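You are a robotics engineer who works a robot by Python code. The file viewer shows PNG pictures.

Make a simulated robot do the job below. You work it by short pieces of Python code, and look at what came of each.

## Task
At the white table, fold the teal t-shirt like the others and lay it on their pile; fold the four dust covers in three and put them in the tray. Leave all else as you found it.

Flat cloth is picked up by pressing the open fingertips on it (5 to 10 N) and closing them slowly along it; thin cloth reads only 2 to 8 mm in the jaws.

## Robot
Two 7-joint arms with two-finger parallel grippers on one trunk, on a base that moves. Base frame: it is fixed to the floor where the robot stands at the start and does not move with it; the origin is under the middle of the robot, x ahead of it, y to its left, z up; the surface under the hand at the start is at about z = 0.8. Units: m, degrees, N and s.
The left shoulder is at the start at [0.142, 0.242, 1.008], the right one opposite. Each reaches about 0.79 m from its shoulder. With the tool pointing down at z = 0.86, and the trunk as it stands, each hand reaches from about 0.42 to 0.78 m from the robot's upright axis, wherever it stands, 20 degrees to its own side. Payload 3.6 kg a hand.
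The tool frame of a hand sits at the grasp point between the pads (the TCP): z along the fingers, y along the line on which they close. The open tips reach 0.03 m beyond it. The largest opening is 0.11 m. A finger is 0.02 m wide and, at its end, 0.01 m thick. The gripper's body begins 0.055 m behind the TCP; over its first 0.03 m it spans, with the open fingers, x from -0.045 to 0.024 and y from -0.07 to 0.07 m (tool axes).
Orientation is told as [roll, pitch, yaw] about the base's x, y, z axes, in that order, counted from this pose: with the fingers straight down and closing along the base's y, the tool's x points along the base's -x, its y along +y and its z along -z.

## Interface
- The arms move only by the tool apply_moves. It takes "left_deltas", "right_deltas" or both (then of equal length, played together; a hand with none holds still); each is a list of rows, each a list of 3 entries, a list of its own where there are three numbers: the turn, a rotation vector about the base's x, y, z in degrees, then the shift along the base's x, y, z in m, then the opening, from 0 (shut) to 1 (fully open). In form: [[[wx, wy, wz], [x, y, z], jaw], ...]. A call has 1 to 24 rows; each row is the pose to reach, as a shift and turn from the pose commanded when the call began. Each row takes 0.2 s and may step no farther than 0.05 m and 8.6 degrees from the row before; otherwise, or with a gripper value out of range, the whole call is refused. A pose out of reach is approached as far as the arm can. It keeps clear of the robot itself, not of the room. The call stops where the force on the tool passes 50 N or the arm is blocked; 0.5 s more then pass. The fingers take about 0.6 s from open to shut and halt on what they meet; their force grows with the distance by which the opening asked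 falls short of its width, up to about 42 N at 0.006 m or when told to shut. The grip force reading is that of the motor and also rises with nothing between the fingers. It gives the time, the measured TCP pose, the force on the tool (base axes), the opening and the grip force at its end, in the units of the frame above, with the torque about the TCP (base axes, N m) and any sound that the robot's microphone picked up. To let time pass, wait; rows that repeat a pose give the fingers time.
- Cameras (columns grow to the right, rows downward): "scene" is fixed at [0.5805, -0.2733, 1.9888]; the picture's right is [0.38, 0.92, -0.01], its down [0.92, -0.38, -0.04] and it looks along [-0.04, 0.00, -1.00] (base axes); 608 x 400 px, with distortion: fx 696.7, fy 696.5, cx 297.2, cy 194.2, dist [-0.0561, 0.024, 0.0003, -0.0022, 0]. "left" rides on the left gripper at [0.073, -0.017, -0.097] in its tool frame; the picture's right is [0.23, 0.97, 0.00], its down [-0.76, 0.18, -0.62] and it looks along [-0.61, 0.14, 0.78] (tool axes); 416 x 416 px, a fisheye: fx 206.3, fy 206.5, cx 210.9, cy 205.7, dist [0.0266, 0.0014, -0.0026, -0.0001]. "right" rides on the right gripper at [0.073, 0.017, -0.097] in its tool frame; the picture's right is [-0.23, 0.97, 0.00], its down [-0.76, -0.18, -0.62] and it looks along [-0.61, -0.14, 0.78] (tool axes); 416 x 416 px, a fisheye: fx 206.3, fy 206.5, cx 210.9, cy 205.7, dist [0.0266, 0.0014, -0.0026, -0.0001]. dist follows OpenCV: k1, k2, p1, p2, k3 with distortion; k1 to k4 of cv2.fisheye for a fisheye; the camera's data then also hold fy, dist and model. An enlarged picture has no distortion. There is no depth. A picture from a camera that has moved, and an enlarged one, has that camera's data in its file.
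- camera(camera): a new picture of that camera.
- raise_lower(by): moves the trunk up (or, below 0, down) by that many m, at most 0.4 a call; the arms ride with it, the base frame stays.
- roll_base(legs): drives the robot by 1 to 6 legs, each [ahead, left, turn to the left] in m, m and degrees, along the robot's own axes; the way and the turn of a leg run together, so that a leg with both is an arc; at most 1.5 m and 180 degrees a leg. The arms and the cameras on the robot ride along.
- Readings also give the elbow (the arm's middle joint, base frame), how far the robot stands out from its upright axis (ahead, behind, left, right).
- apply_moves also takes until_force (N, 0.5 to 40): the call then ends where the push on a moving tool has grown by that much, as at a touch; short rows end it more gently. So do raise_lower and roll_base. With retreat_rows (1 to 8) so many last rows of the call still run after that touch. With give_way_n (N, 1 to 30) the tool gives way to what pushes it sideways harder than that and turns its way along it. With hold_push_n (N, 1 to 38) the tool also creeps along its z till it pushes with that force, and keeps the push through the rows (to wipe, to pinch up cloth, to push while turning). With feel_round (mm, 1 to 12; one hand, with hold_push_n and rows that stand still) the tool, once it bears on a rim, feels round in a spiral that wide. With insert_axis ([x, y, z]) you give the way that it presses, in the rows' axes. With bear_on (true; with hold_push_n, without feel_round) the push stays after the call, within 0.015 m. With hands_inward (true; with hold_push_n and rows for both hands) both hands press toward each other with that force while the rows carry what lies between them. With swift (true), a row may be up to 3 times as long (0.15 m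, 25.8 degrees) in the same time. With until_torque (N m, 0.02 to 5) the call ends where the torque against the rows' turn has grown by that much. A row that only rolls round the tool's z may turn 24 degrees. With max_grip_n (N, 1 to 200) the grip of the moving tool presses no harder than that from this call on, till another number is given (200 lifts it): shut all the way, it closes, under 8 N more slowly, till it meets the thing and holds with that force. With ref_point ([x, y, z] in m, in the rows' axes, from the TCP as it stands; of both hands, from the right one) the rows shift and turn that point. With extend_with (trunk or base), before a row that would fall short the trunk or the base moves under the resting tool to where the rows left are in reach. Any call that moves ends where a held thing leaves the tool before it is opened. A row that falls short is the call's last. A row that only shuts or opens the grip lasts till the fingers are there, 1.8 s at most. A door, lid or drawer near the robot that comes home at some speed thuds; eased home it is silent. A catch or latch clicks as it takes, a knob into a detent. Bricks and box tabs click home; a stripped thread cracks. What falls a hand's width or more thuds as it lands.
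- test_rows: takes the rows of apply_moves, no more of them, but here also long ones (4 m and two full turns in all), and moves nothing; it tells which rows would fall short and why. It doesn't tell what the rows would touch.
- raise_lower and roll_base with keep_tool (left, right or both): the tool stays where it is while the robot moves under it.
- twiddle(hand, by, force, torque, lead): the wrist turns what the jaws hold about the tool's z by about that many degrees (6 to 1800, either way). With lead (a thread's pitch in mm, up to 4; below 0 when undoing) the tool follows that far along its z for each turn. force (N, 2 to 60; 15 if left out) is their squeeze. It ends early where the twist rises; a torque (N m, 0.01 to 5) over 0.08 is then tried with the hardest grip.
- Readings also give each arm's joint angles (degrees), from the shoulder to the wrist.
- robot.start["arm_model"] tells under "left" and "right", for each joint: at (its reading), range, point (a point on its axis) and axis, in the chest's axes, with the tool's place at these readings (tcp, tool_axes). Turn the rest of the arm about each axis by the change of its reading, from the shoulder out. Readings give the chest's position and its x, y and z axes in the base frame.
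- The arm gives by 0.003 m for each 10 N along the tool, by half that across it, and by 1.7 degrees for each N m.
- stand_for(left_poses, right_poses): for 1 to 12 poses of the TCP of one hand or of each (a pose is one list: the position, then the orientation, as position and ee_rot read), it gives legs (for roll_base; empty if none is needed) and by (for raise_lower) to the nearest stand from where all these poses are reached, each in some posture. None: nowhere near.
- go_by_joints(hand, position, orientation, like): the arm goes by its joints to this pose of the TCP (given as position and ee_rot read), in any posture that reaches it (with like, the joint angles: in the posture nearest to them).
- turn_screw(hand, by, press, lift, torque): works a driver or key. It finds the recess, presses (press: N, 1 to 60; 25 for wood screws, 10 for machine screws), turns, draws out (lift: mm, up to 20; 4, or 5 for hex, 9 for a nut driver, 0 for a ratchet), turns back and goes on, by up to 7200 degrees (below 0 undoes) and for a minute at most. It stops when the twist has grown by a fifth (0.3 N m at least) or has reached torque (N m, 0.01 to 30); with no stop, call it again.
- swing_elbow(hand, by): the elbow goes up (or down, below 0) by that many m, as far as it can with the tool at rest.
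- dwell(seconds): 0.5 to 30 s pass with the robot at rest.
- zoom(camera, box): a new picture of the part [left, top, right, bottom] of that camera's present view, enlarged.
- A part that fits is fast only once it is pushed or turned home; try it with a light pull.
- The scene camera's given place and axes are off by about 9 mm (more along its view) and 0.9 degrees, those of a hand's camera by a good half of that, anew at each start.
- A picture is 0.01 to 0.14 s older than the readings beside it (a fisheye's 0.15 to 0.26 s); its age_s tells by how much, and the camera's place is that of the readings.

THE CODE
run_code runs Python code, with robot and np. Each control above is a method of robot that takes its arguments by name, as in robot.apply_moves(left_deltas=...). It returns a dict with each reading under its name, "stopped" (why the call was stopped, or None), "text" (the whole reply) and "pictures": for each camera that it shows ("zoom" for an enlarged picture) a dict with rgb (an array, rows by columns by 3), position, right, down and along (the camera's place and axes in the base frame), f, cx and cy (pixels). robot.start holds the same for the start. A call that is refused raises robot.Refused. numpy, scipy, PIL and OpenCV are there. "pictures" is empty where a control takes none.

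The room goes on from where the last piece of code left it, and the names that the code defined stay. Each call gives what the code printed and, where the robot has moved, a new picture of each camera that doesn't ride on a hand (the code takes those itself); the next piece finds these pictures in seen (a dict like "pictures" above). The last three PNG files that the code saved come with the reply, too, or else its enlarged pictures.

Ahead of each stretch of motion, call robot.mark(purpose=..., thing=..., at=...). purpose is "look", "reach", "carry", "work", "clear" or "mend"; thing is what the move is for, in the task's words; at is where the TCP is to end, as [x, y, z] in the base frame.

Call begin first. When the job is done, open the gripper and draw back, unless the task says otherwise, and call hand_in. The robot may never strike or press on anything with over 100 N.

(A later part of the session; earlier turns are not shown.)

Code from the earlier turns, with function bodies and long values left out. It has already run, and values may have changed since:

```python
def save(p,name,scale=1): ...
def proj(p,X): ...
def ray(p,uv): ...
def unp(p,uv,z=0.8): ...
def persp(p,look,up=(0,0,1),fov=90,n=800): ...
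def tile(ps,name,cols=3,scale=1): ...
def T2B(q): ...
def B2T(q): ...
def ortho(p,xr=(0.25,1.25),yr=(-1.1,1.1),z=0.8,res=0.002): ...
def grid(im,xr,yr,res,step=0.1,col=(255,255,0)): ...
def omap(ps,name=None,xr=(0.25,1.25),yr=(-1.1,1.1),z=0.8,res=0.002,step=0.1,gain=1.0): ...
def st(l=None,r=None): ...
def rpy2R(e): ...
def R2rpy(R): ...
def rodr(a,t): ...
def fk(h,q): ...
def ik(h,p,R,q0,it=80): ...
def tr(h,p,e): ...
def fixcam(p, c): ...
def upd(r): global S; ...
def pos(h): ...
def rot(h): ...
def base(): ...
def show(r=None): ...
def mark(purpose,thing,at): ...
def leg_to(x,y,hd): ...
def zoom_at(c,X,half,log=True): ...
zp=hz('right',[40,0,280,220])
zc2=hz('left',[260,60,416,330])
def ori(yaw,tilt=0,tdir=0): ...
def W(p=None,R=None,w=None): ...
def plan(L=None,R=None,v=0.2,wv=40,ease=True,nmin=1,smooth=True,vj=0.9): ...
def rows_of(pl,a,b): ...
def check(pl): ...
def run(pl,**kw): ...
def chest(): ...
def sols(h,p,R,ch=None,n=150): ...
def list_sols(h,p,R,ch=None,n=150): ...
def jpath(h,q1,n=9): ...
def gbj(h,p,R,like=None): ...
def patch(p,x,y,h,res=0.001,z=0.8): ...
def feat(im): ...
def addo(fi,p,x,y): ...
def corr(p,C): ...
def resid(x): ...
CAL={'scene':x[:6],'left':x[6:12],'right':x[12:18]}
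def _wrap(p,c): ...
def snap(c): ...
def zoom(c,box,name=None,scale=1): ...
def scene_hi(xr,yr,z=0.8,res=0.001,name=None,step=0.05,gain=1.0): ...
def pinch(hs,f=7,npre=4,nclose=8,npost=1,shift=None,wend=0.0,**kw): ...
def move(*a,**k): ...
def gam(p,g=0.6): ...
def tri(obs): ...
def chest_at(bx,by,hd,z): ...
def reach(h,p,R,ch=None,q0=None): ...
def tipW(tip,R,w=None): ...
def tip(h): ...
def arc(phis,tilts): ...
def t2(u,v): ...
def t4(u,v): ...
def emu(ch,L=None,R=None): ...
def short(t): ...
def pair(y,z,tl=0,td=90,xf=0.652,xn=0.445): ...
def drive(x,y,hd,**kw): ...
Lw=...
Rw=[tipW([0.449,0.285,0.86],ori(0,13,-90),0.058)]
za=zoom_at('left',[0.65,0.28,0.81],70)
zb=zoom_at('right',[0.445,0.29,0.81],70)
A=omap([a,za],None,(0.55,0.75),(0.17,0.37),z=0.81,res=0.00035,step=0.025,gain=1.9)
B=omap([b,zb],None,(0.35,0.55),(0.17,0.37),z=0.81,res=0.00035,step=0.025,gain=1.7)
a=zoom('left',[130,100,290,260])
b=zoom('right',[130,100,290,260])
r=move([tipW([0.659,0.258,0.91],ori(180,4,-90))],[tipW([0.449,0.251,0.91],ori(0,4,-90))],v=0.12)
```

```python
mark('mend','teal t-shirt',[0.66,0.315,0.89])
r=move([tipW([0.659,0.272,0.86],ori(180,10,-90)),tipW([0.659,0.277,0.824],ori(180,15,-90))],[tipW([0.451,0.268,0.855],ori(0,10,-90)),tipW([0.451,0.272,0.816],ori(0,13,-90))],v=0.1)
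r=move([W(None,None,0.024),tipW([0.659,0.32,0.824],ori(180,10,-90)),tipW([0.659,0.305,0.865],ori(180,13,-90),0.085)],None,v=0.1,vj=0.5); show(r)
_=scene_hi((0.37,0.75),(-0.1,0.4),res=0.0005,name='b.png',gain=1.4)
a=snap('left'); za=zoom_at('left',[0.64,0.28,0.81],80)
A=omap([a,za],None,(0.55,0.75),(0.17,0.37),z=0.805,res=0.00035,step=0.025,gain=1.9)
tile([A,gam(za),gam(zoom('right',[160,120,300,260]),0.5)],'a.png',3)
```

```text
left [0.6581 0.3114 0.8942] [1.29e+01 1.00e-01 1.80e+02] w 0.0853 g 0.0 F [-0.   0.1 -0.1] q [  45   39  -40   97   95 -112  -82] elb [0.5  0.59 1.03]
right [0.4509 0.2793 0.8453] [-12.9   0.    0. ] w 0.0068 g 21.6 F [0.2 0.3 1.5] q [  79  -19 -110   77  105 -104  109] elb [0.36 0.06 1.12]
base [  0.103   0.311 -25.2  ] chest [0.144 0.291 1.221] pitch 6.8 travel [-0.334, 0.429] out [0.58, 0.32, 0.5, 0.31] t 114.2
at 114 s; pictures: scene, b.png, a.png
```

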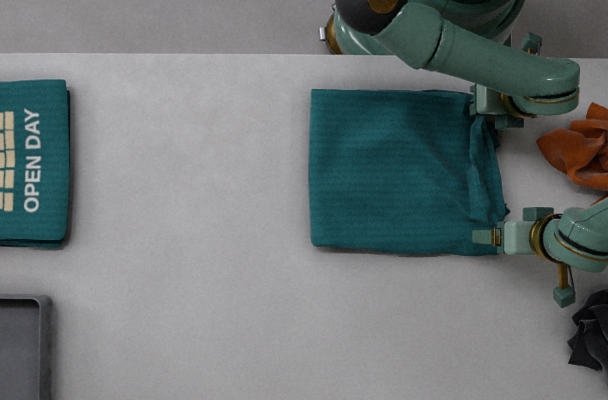

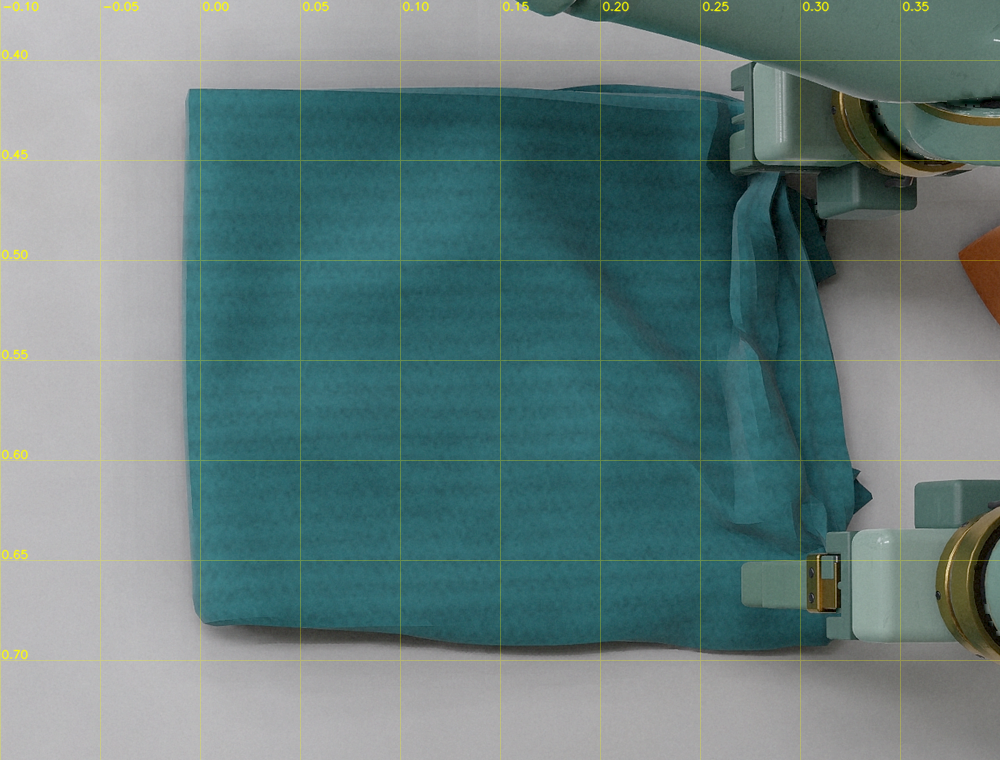

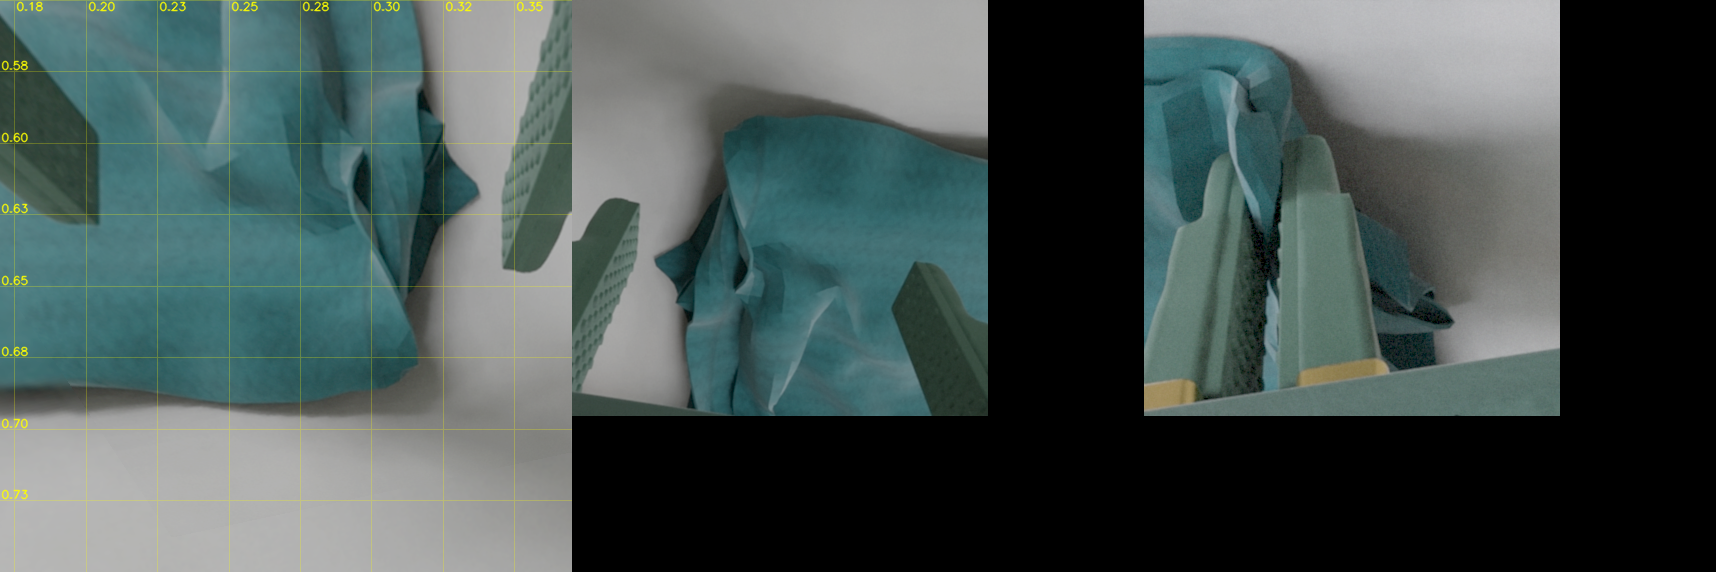

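```python
mark('mend','teal t-shirt',[0.45,0.29,0.90])
r=move([tipW([0.657,0.29,0.875],ori(180,5,-90),0.06)],[W(None,None,0.026),tipW([0.451,0.312,0.822],ori(0,5,-90)),tipW([0.449,0.29,0.875],ori(0,0,-90),0.05)],v=0.1,vj=0.5)
mark('reach','teal t-shirt',[0.655,0.015,0.89])
r=drive(0.10,0.05,-25)
r=move([tipW([0.655,0.012,0.865],ori(180,12,90),0.056)],[tipW([0.444,0.012,0.865],ori(0,12,90),0.056)],v=0.1); show(r)
_=scene_hi((0.37,0.75),(-0.1,0.4),res=0.0005,name='b.png',gain=1.4)
a=snap('left');b=snap('right')
za=zoom_at('left',[0.65,0.01,0.81],70); zb=zoom_at('right',[0.445,0.01,0.81],70)
A=omap([a,za],None,(0.55,0.75),(-0.1,0.1),z=0.81,res=0.00035,step=0.025,gain=1.9); B=omap([b,zb],None,(0.35,0.55),(-0.1,0.1),z=0.81,res=0.00035,step=0.025,gain=1.7)
tile([A,B,gam(za),gam(zb)],'a.png',2)
```

```text
left [0.6557 0.0047 0.8944] [ -12.2    0.  -179.9] w 0.0564 g 0.1 F [-0.   0.1 -0.1] q [  63   24  -62   79  105 -137  -59] elb [0.54 0.23 1.07]
right [0.4445 0.0047 0.8951] [12.   0.  -0.1] w 0.0546 g 0.2 F [ 0.4 -0.3  0. ] q [ 77   1 -96  97  99 -89  99] elb [ 0.34 -0.3   1.11]
base [  0.104   0.048 -24.6  ] chest [0.143 0.027 1.221] pitch 6.8 travel [-0.334, 0.429] out [0.62, 0.32, 0.42, 0.3] t 120.4
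at 120 s; pictures: scene, b.png, a.png
```

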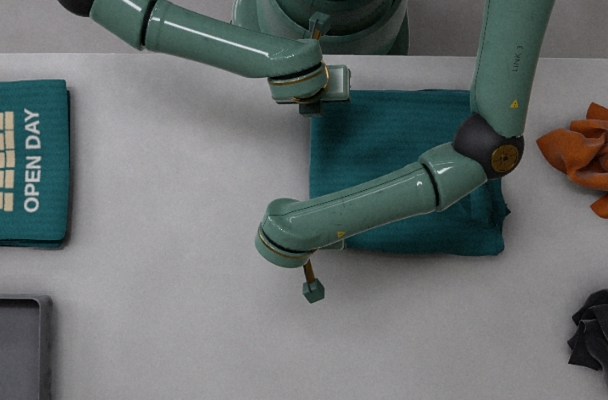

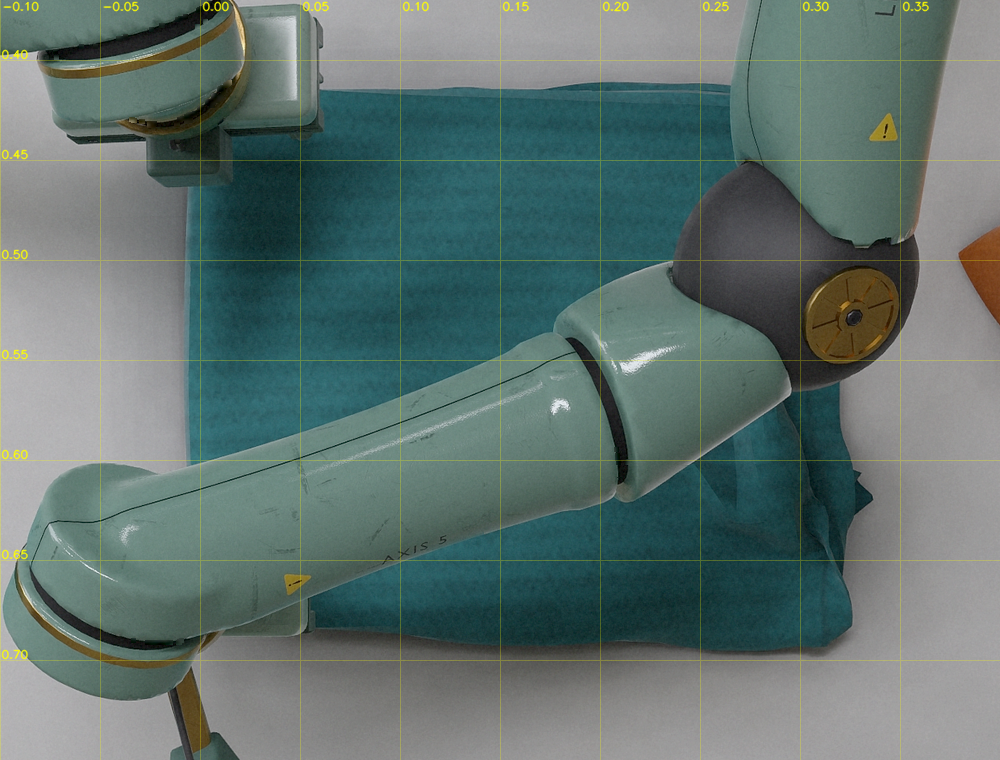

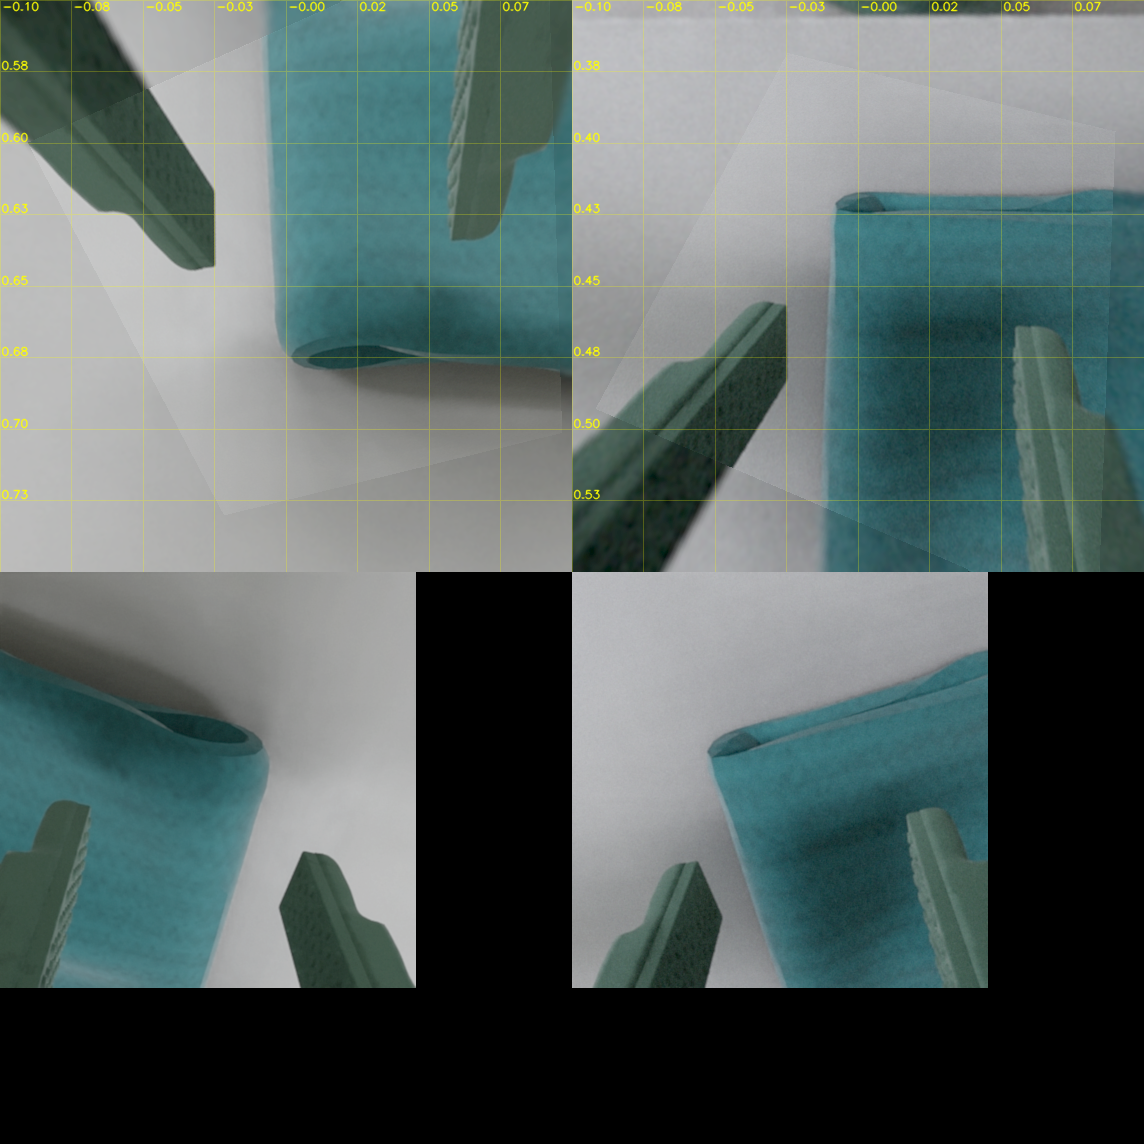

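```python
def pair(y,z,tl=0,td=90,xf=0.655,xn=0.444): return tipW([xf,y,z],ori(180,tl,td)),tipW([xn,y,z],ori(0,tl,td))
ch=chest_at(0.10,0,-25,1.221)
for seq in ([(-0.035,0.81,12,90),(-0.05,0.9,0,90),(-0.12,1.05,15,-90),(-0.22,1.17,30,-90),(-0.33,1.22,40,-90),(-0.37,1.22,42,-90),(-0.27,1.14,35,-90),(-0.17,1.03,27,-90),(-0.08,0.93,17,-90),(-0.01,0.86,10,-90),(0.03,0.86,0,-90)],):
    ps=[pair(*s) for s in seq]; print(short(emu(ch,[p[0] for p in ps],[p[1] for p in ps])))
```

```text
ok
at 120 s; pictures: scene
```

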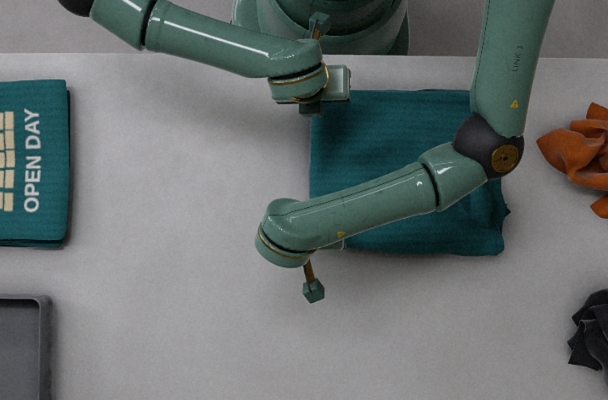

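```python
mark('reach','teal t-shirt',[0.655,0.01,0.84])
r=move([tipW([0.655,0.015,0.812],ori(180,13,90))],[tipW([0.444,0.011,0.812],ori(0,13,90))],v=0.1)
mark('work','teal t-shirt',[0.655,0.02,0.837])
r=pinch(['left','right'],f=8,npre=2,nclose=12,npost=3,shift={'left':[0,0.012,-0.0055],'right':[0,0.012,-0.0055]}); show(r)
a=zoom('left',[130,100,290,260]);b=zoom('right',[130,100,290,260])
mark('carry','teal t-shirt',[0.655,-0.0,0.96])
ps=[pair(0.0,0.93,0)]
r=move([p[0] for p in ps],[p[1] for p in ps],v=0.12); show(r)
tile([gam(a),gam(b),gam(zoom('left',[80,60,340,320])),gam(zoom('right',[80,60,340,320]))],'a.png',2,1.4)
```

```text
left [0.6542 0.019  0.8366] [-12.9   0.2 179.9] w 0.0081 g 28.6 F [ 0.1 -1.4  7.3] q [  57   23  -60   75   92 -127  -69] elb [0.52 0.23 1.04]
right [0.4436 0.0171 0.8368] [13.3 -0.2 -0. ] w 0.0081 g 25.8 F [ 1.8 -1.   6.6] q [ 69  -1 -98  90  91 -84  93] elb [ 0.32 -0.29  1.07]
base [  0.104   0.048 -24.6  ] chest [0.142 0.028 1.221] pitch 6.8 travel [-0.334, 0.429] out [0.61, 0.32, 0.42, 0.3] t 126.1
left [0.6549 0.0019 0.9568] [   0.    0. -180.] w 0.0074 g 26.0 F [-0.7  0.3 -0.9] q [  66   31  -57   90  111 -132  -59] elb [0.54 0.26 1.09]
right [4.443e-01 1.000e-04 9.566e-01] [-0.1  0.2 -0.1] w 0.0077 g 24.4 F [ 0.6  0.3 -0.5] q [  91   -5  -98   98  114 -101  110] elb [ 0.36 -0.28  1.18]
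base [  0.104   0.048 -24.6  ] chest [0.143 0.028 1.221] pitch 6.8 travel [-0.334, 0.429] out [0.61, 0.32, 0.46, 0.3] t 127.9
at 128 s; pictures: scene, a.png
```

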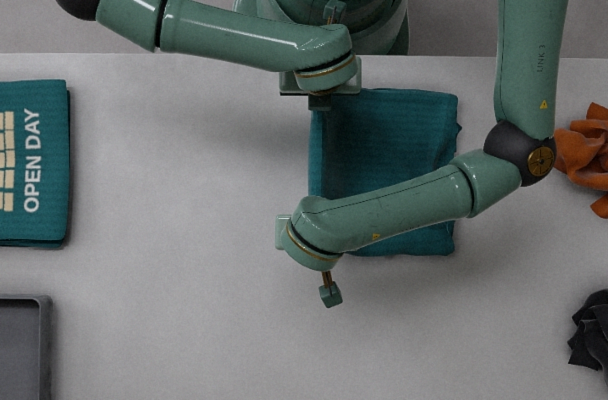

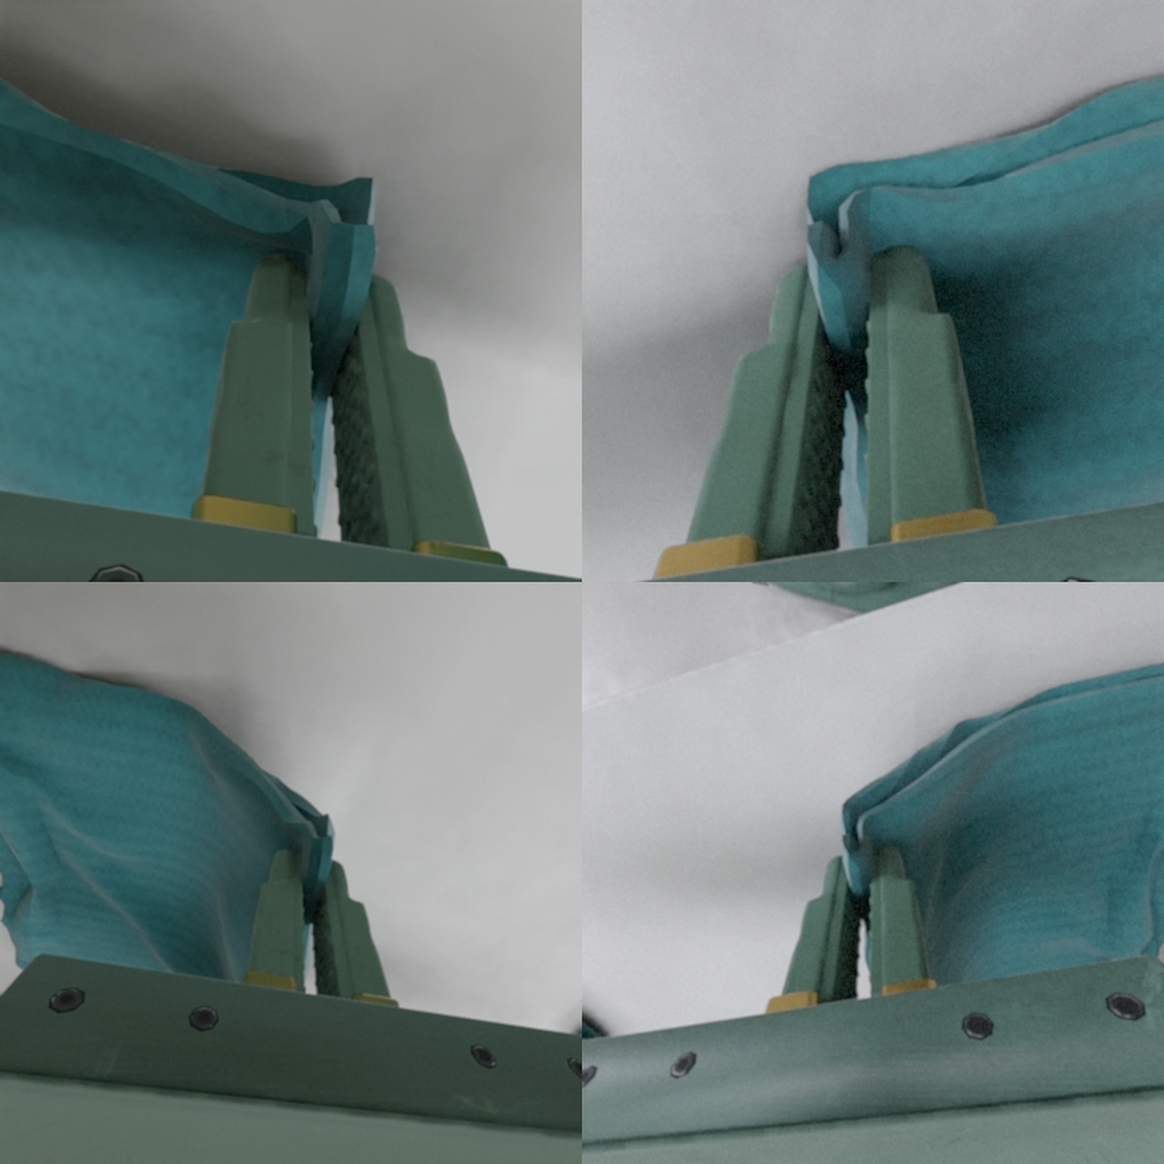

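```python
yb=base()[1]
mark('carry','teal t-shirt',[0.655,yb-0.33,1.245])
ps=[pair(yb-0.12,1.06,15,-90),pair(yb-0.22,1.18,30,-90),pair(yb-0.35,1.225,41,-90)]
r=move([p[0] for p in ps],[p[1] for p in ps],v=0.16); show(r)
a=snap('left');b=snap('right')
za=zoom_at('left',[0.55,yb-0.35,1.0],90); zb=zoom_at('right',[0.55,yb-0.35,1.0],90)
tile([gam(a),gam(b),gam(za),gam(zb)],'a.png',2,1.4)
```

```text
left [ 0.6554 -0.2821  1.247 ] [ 41.   -0.3 179.7] w 0.0071 g 25.0 F [-0.   0.3 -1. ] q [  99   -9  -37   39   97 -103  -83] elb [0.51 0.05 1.26]
right [ 0.444  -0.2822  1.2473] [-41.1   0.3   0.2] w 0.0074 g 23.8 F [ 0.2 -0.6 -0.6] q [ 145   16 -115  102  156 -134   94] elb [ 0.23 -0.34  1.44]
base [  0.104   0.048 -24.6  ] chest [0.143 0.027 1.22 ] pitch 6.9 travel [-0.334, 0.429] out [0.7, 0.32, 0.3, 0.36] t 131.8
at 134 s; pictures: scene, a.png
```

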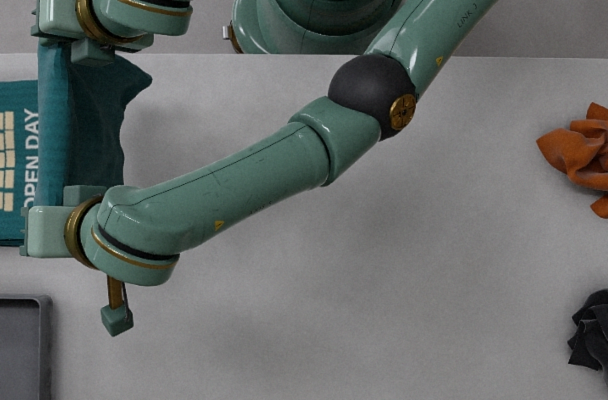

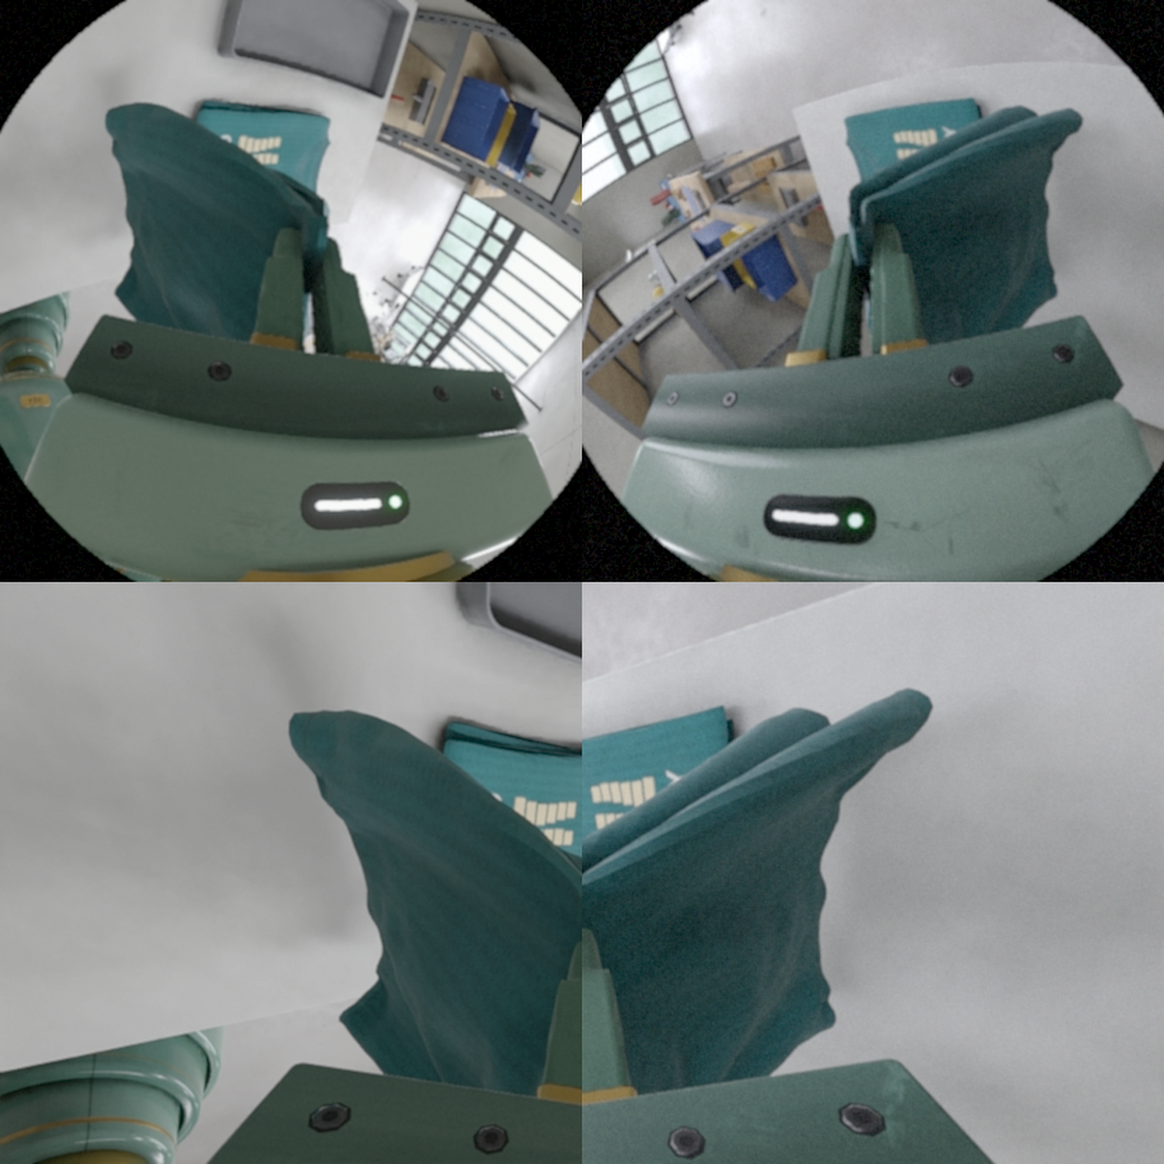

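```python
zpc=corr(zp,CAL); zlc=corr(zc2,CAL)
zq=zoom_at('left',[0.6,-0.6,0.83],60); zq2=zoom_at('right',[0.48,-0.6,0.83],60); ztray=zoom_at('left',[0.92,-0.68,0.83],70)
ims=[omap(p,None,(0.36,0.76),(-0.82,-0.36),z=0.832,res=0.00075,step=0.05,gain=1.4) for p in (zpc,zlc,zq,zq2)]
tile(ims,'a.png',2)
ims=[omap([a,ztray],None,(0.7,1.16),(-1.0,-0.38),z=z,res=0.001,step=0.05,gain=1.2) for z in (0.8,0.86)]
tile(ims+[ztray],'b.png',2)
```

```text
at 134 s; pictures: a.png, b.png
```

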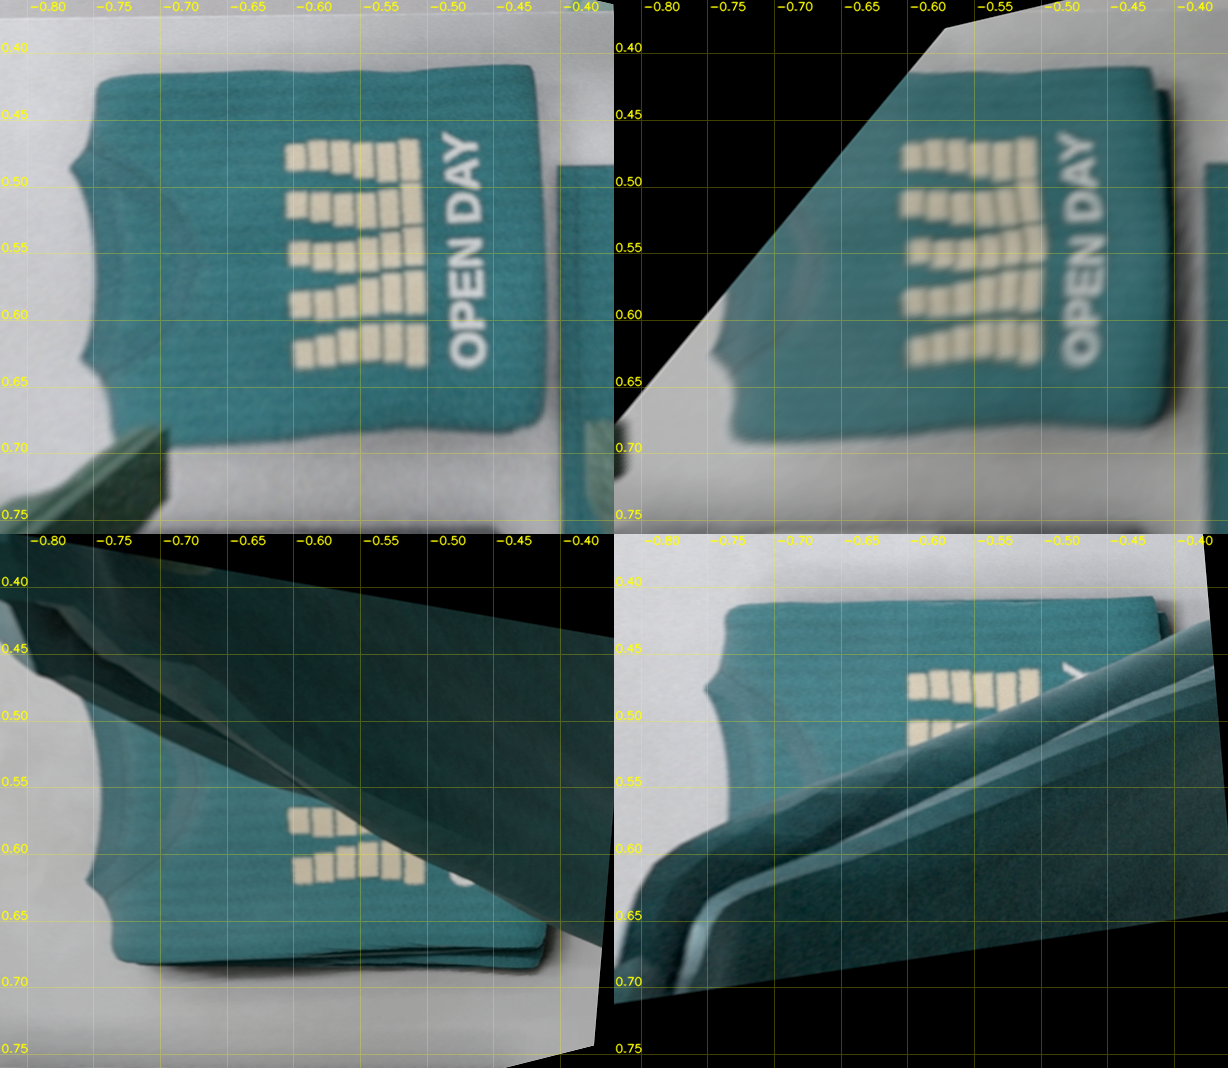

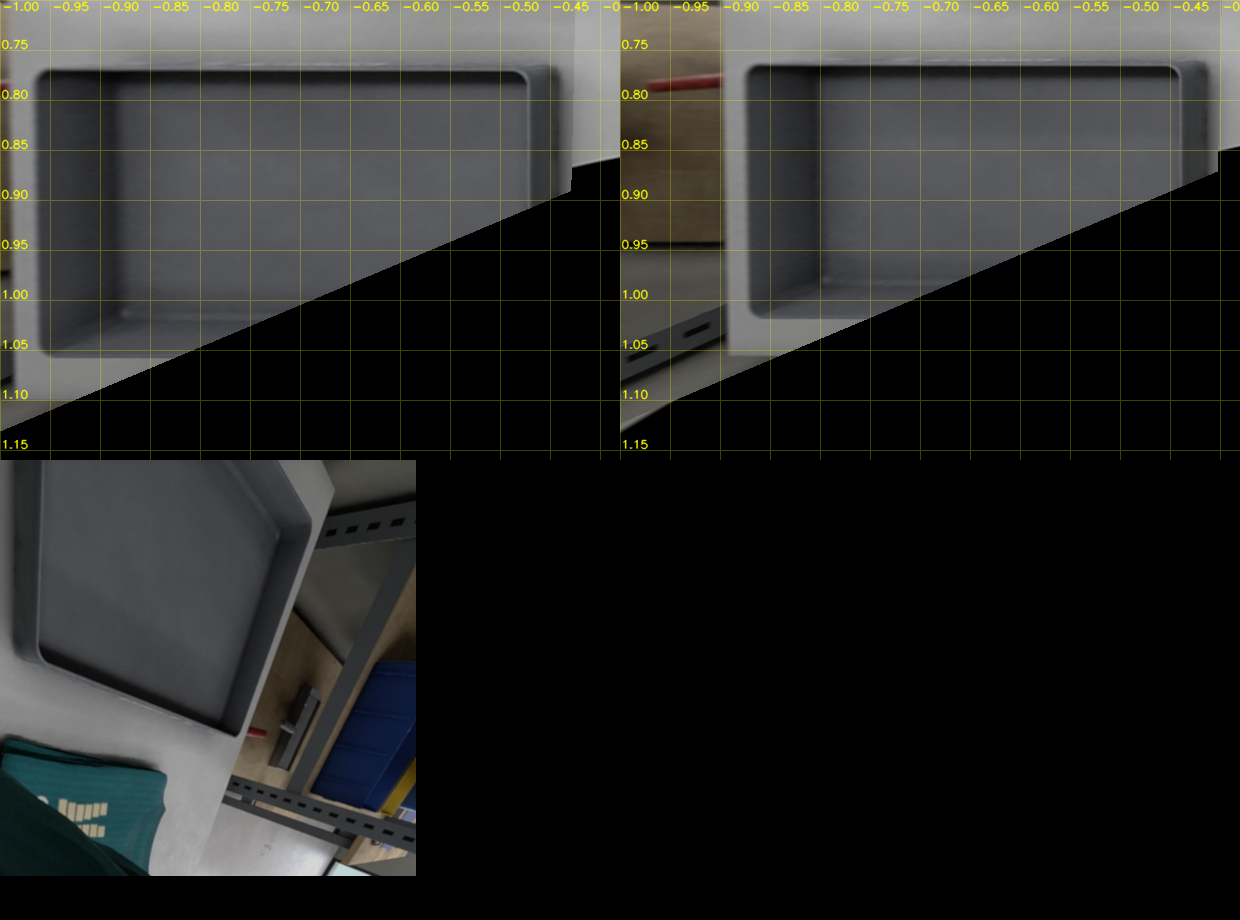

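```python
mark('carry','teal t-shirt',[0.655,-0.427,0.888])
r=drive(0.102,-0.447,-25); show(r)
seq=[(-0.785,1.19,40),(-0.70,1.125,35),(-0.60,1.035,27),(-0.50,0.935,17),(-0.445,0.876,11),(-0.433,0.860,8)]
ps=[pair(y,z,t,-90,0.655,0.444) for y,z,t in seq]
r=move([p[0] for p in ps],[p[1] for p in ps],v=0.2); show(r)
a=snap('left');b=snap('right')
za=zoom_at('left',[0.58,-0.6,0.85],90); zb=zoom_at('right',[0.52,-0.6,0.85],90)
tile([gam(a),gam(b),gam(za),gam(zb)],'a.png',2,1.4)
```

```text
left [ 0.6512 -0.7738  1.2466] [ 40.9  -0.3 179.9] w 0.0071 g 24.6 F [ 0.2  0.2 -0.6] q [  99   -9  -37   39   97 -103  -83] elb [ 0.51 -0.44  1.25]
right [ 0.4402 -0.7748  1.2466] [-41.    0.3   0.4] w 0.0074 g 23.6 F [-0.3 -0.8 -0.1] q [ 145   16 -115  102  156 -134   94] elb [ 0.22 -0.84  1.44]
base [  0.097  -0.447 -24.6  ] chest [ 0.138 -0.466  1.221] pitch 6.9 travel [-0.334, 0.429] out [0.7, 0.31, 0.3, 0.36] t 137.7
left [ 0.6547 -0.4269  0.8905] [  8.2  -0.2 179.9] w 0.0071 g 25.6 F [-0.1 -1.   0.5] q [  48   40  -44   95   97 -115  -80] elb [ 0.5  -0.16  1.04]
right [ 0.4433 -0.4277  0.8903] [-8.3  0.1 -0.1] w 0.0074 g 23.4 F [ 0.6 -1.2  1.1] q [  86  -24 -108   77  112 -100  110] elb [ 0.36 -0.67  1.16]
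base [  0.097  -0.447 -24.6  ] chest [ 0.138 -0.464  1.22 ] pitch 6.9 travel [-0.334, 0.429] out [0.58, 0.31, 0.5, 0.31] t 141.5
at 141 s; pictures: scene, a.png
```

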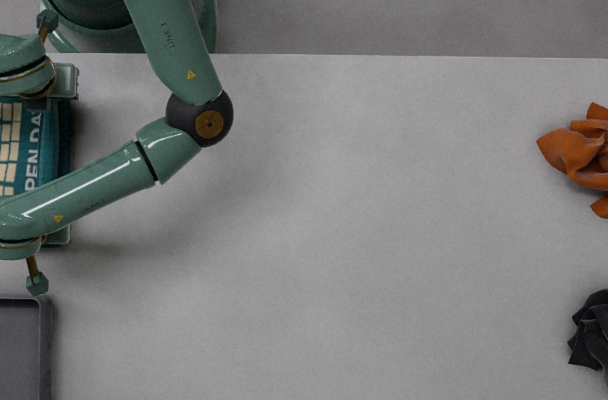

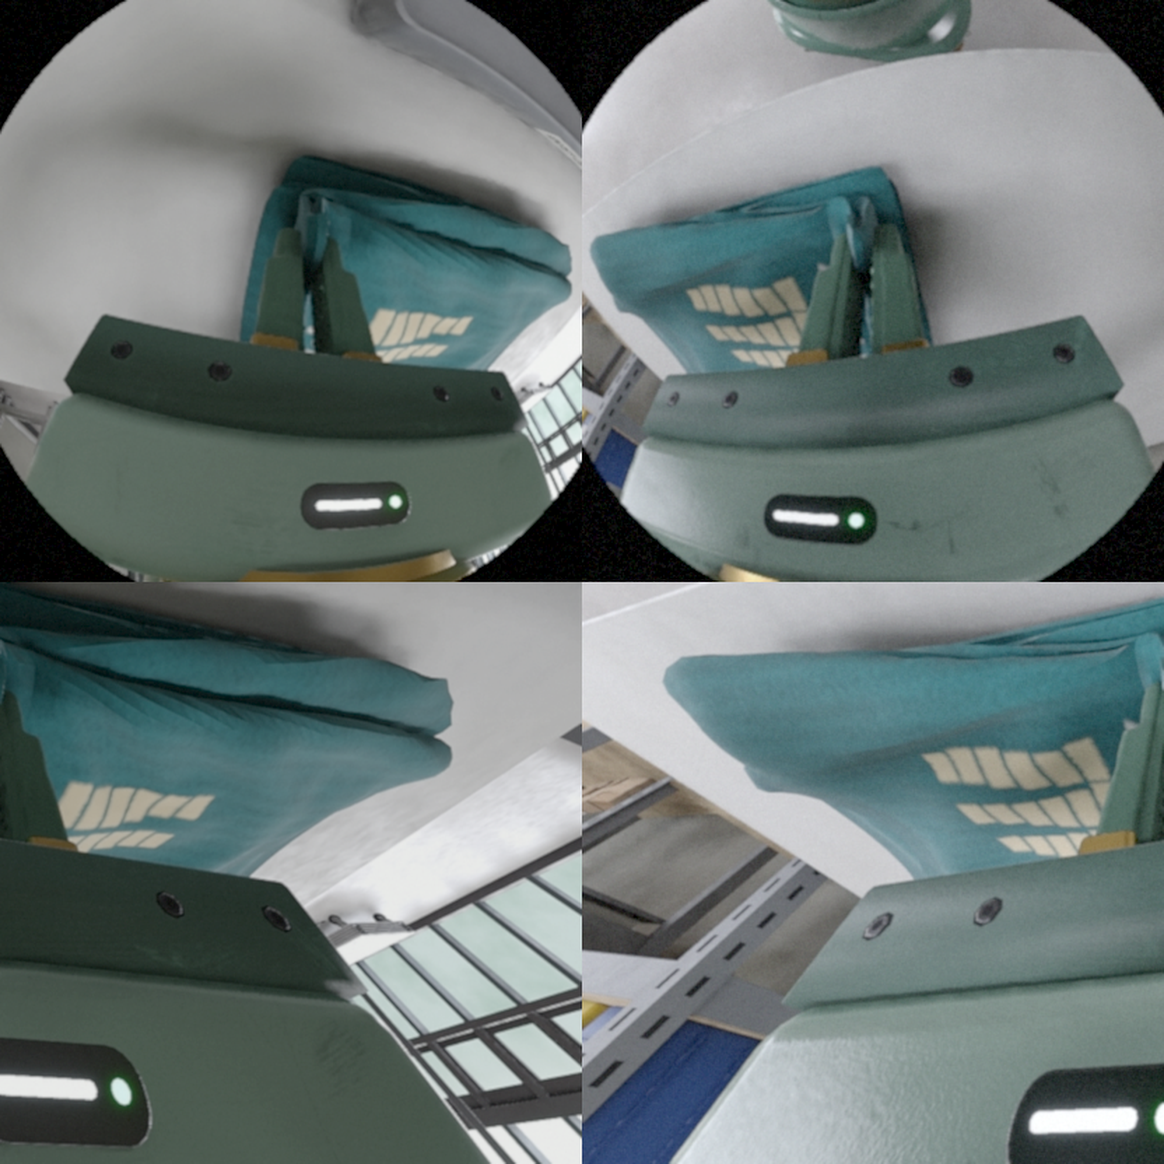

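```python
z1=zoom_at('left',[0.62,-0.72,0.85],45); z2=zoom_at('right',[0.47,-0.72,0.85],45)
ims=[omap(p,None,(0.33,0.78),(-0.85,-0.36),z=0.855,res=0.00075,step=0.05,gain=1.4) for p in ([a,za,z1],[b,zb,z2])]
tile(ims,'a.png',2)
tile([gam(z1),gam(z2)],'b.png',2,1.5)
```

```text
at 141 s; pictures: a.png, b.png
```

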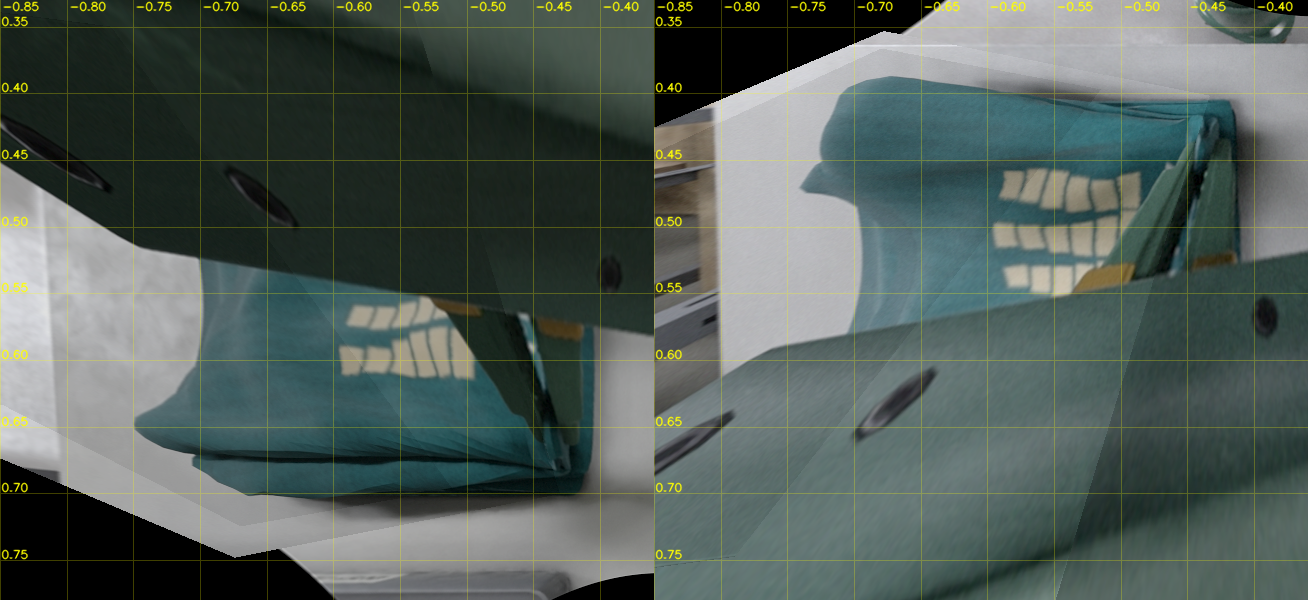

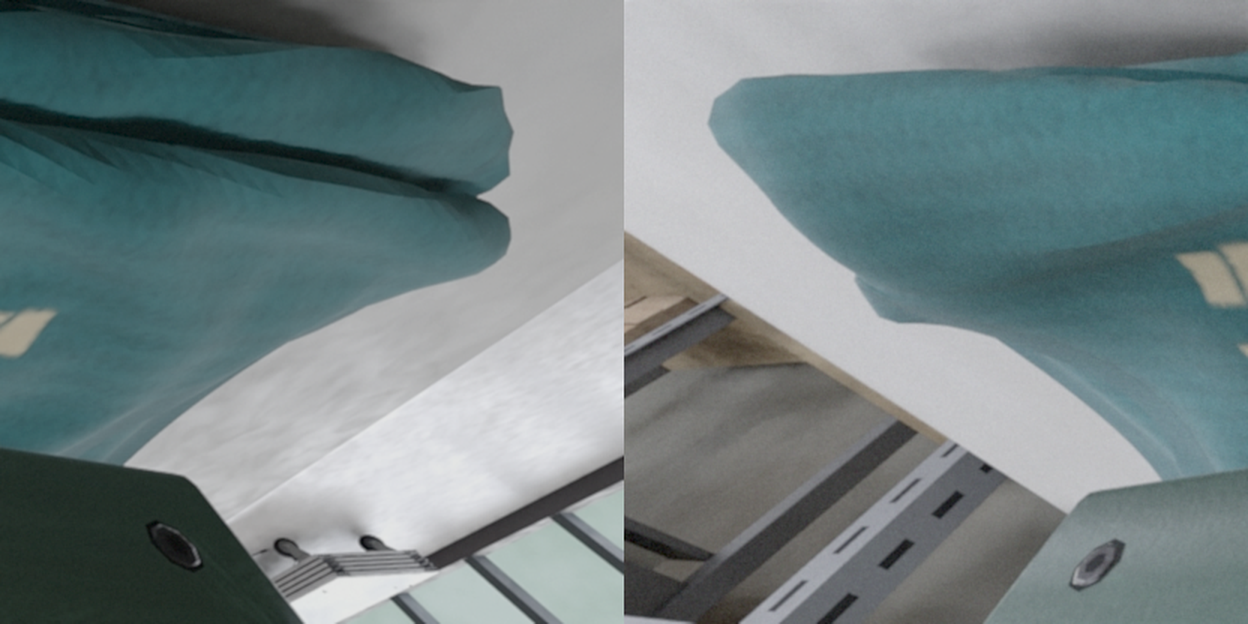

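```python
mark('clear','teal t-shirt',[0.655,-0.52,1.08])
Lw=[W(None,None,0.028),tipW([0.655,-0.40,0.863],ori(180,-2,-90)),tipW([0.655,-0.41,0.92],ori(180)),tipW([0.66,-0.50,1.06],ori(180),0.08)]
Rw=[W(None,None,0.028),tipW([0.444,-0.402,0.863],ori(0,-2,-90)),tipW([0.444,-0.41,0.92],ori(0)),tipW([0.444,-0.50,1.06],ori(0),0.08)]
r=move(Lw,Rw,v=0.14,vj=0.5); show(r)
a=snap('left');b=snap('right')
za=zoom_at('left',[0.58,-0.6,0.85],100); zb=zoom_at('right',[0.52,-0.6,0.85],100)
ims=[omap(p,None,(0.33,0.78),(-0.85,-0.36),z=0.85,res=0.00075,step=0.05,gain=1.4) for p in ([a,za],[b,zb])]
tile(ims,'a.png',2)
tile([gam(za),gam(zb)],'b.png',2,1.5)
```

```text
left [ 0.6606 -0.5007  1.0894] [-2.000e-01  1.000e-01 -1.799e+02] w 0.0797 g 0.0 F [ 0.1  0.  -0.4] q [  88   31  -65   86  136 -142  -48] elb [ 0.57 -0.24  1.19]
right [ 0.4446 -0.5004  1.0901] [0.3 0.  0.1] w 0.08 g 0.1 F [ 0.8  0.1 -0.4] q [ 108   -3  -88   98  136 -108  112] elb [ 0.35 -0.78  1.28]
base [  0.097  -0.447 -24.6  ] chest [ 0.138 -0.465  1.221] pitch 6.8 travel [-0.334, 0.429] out [0.62, 0.31, 0.46, 0.3] t 144.8
at 145 s; pictures: scene, a.png, b.png
```

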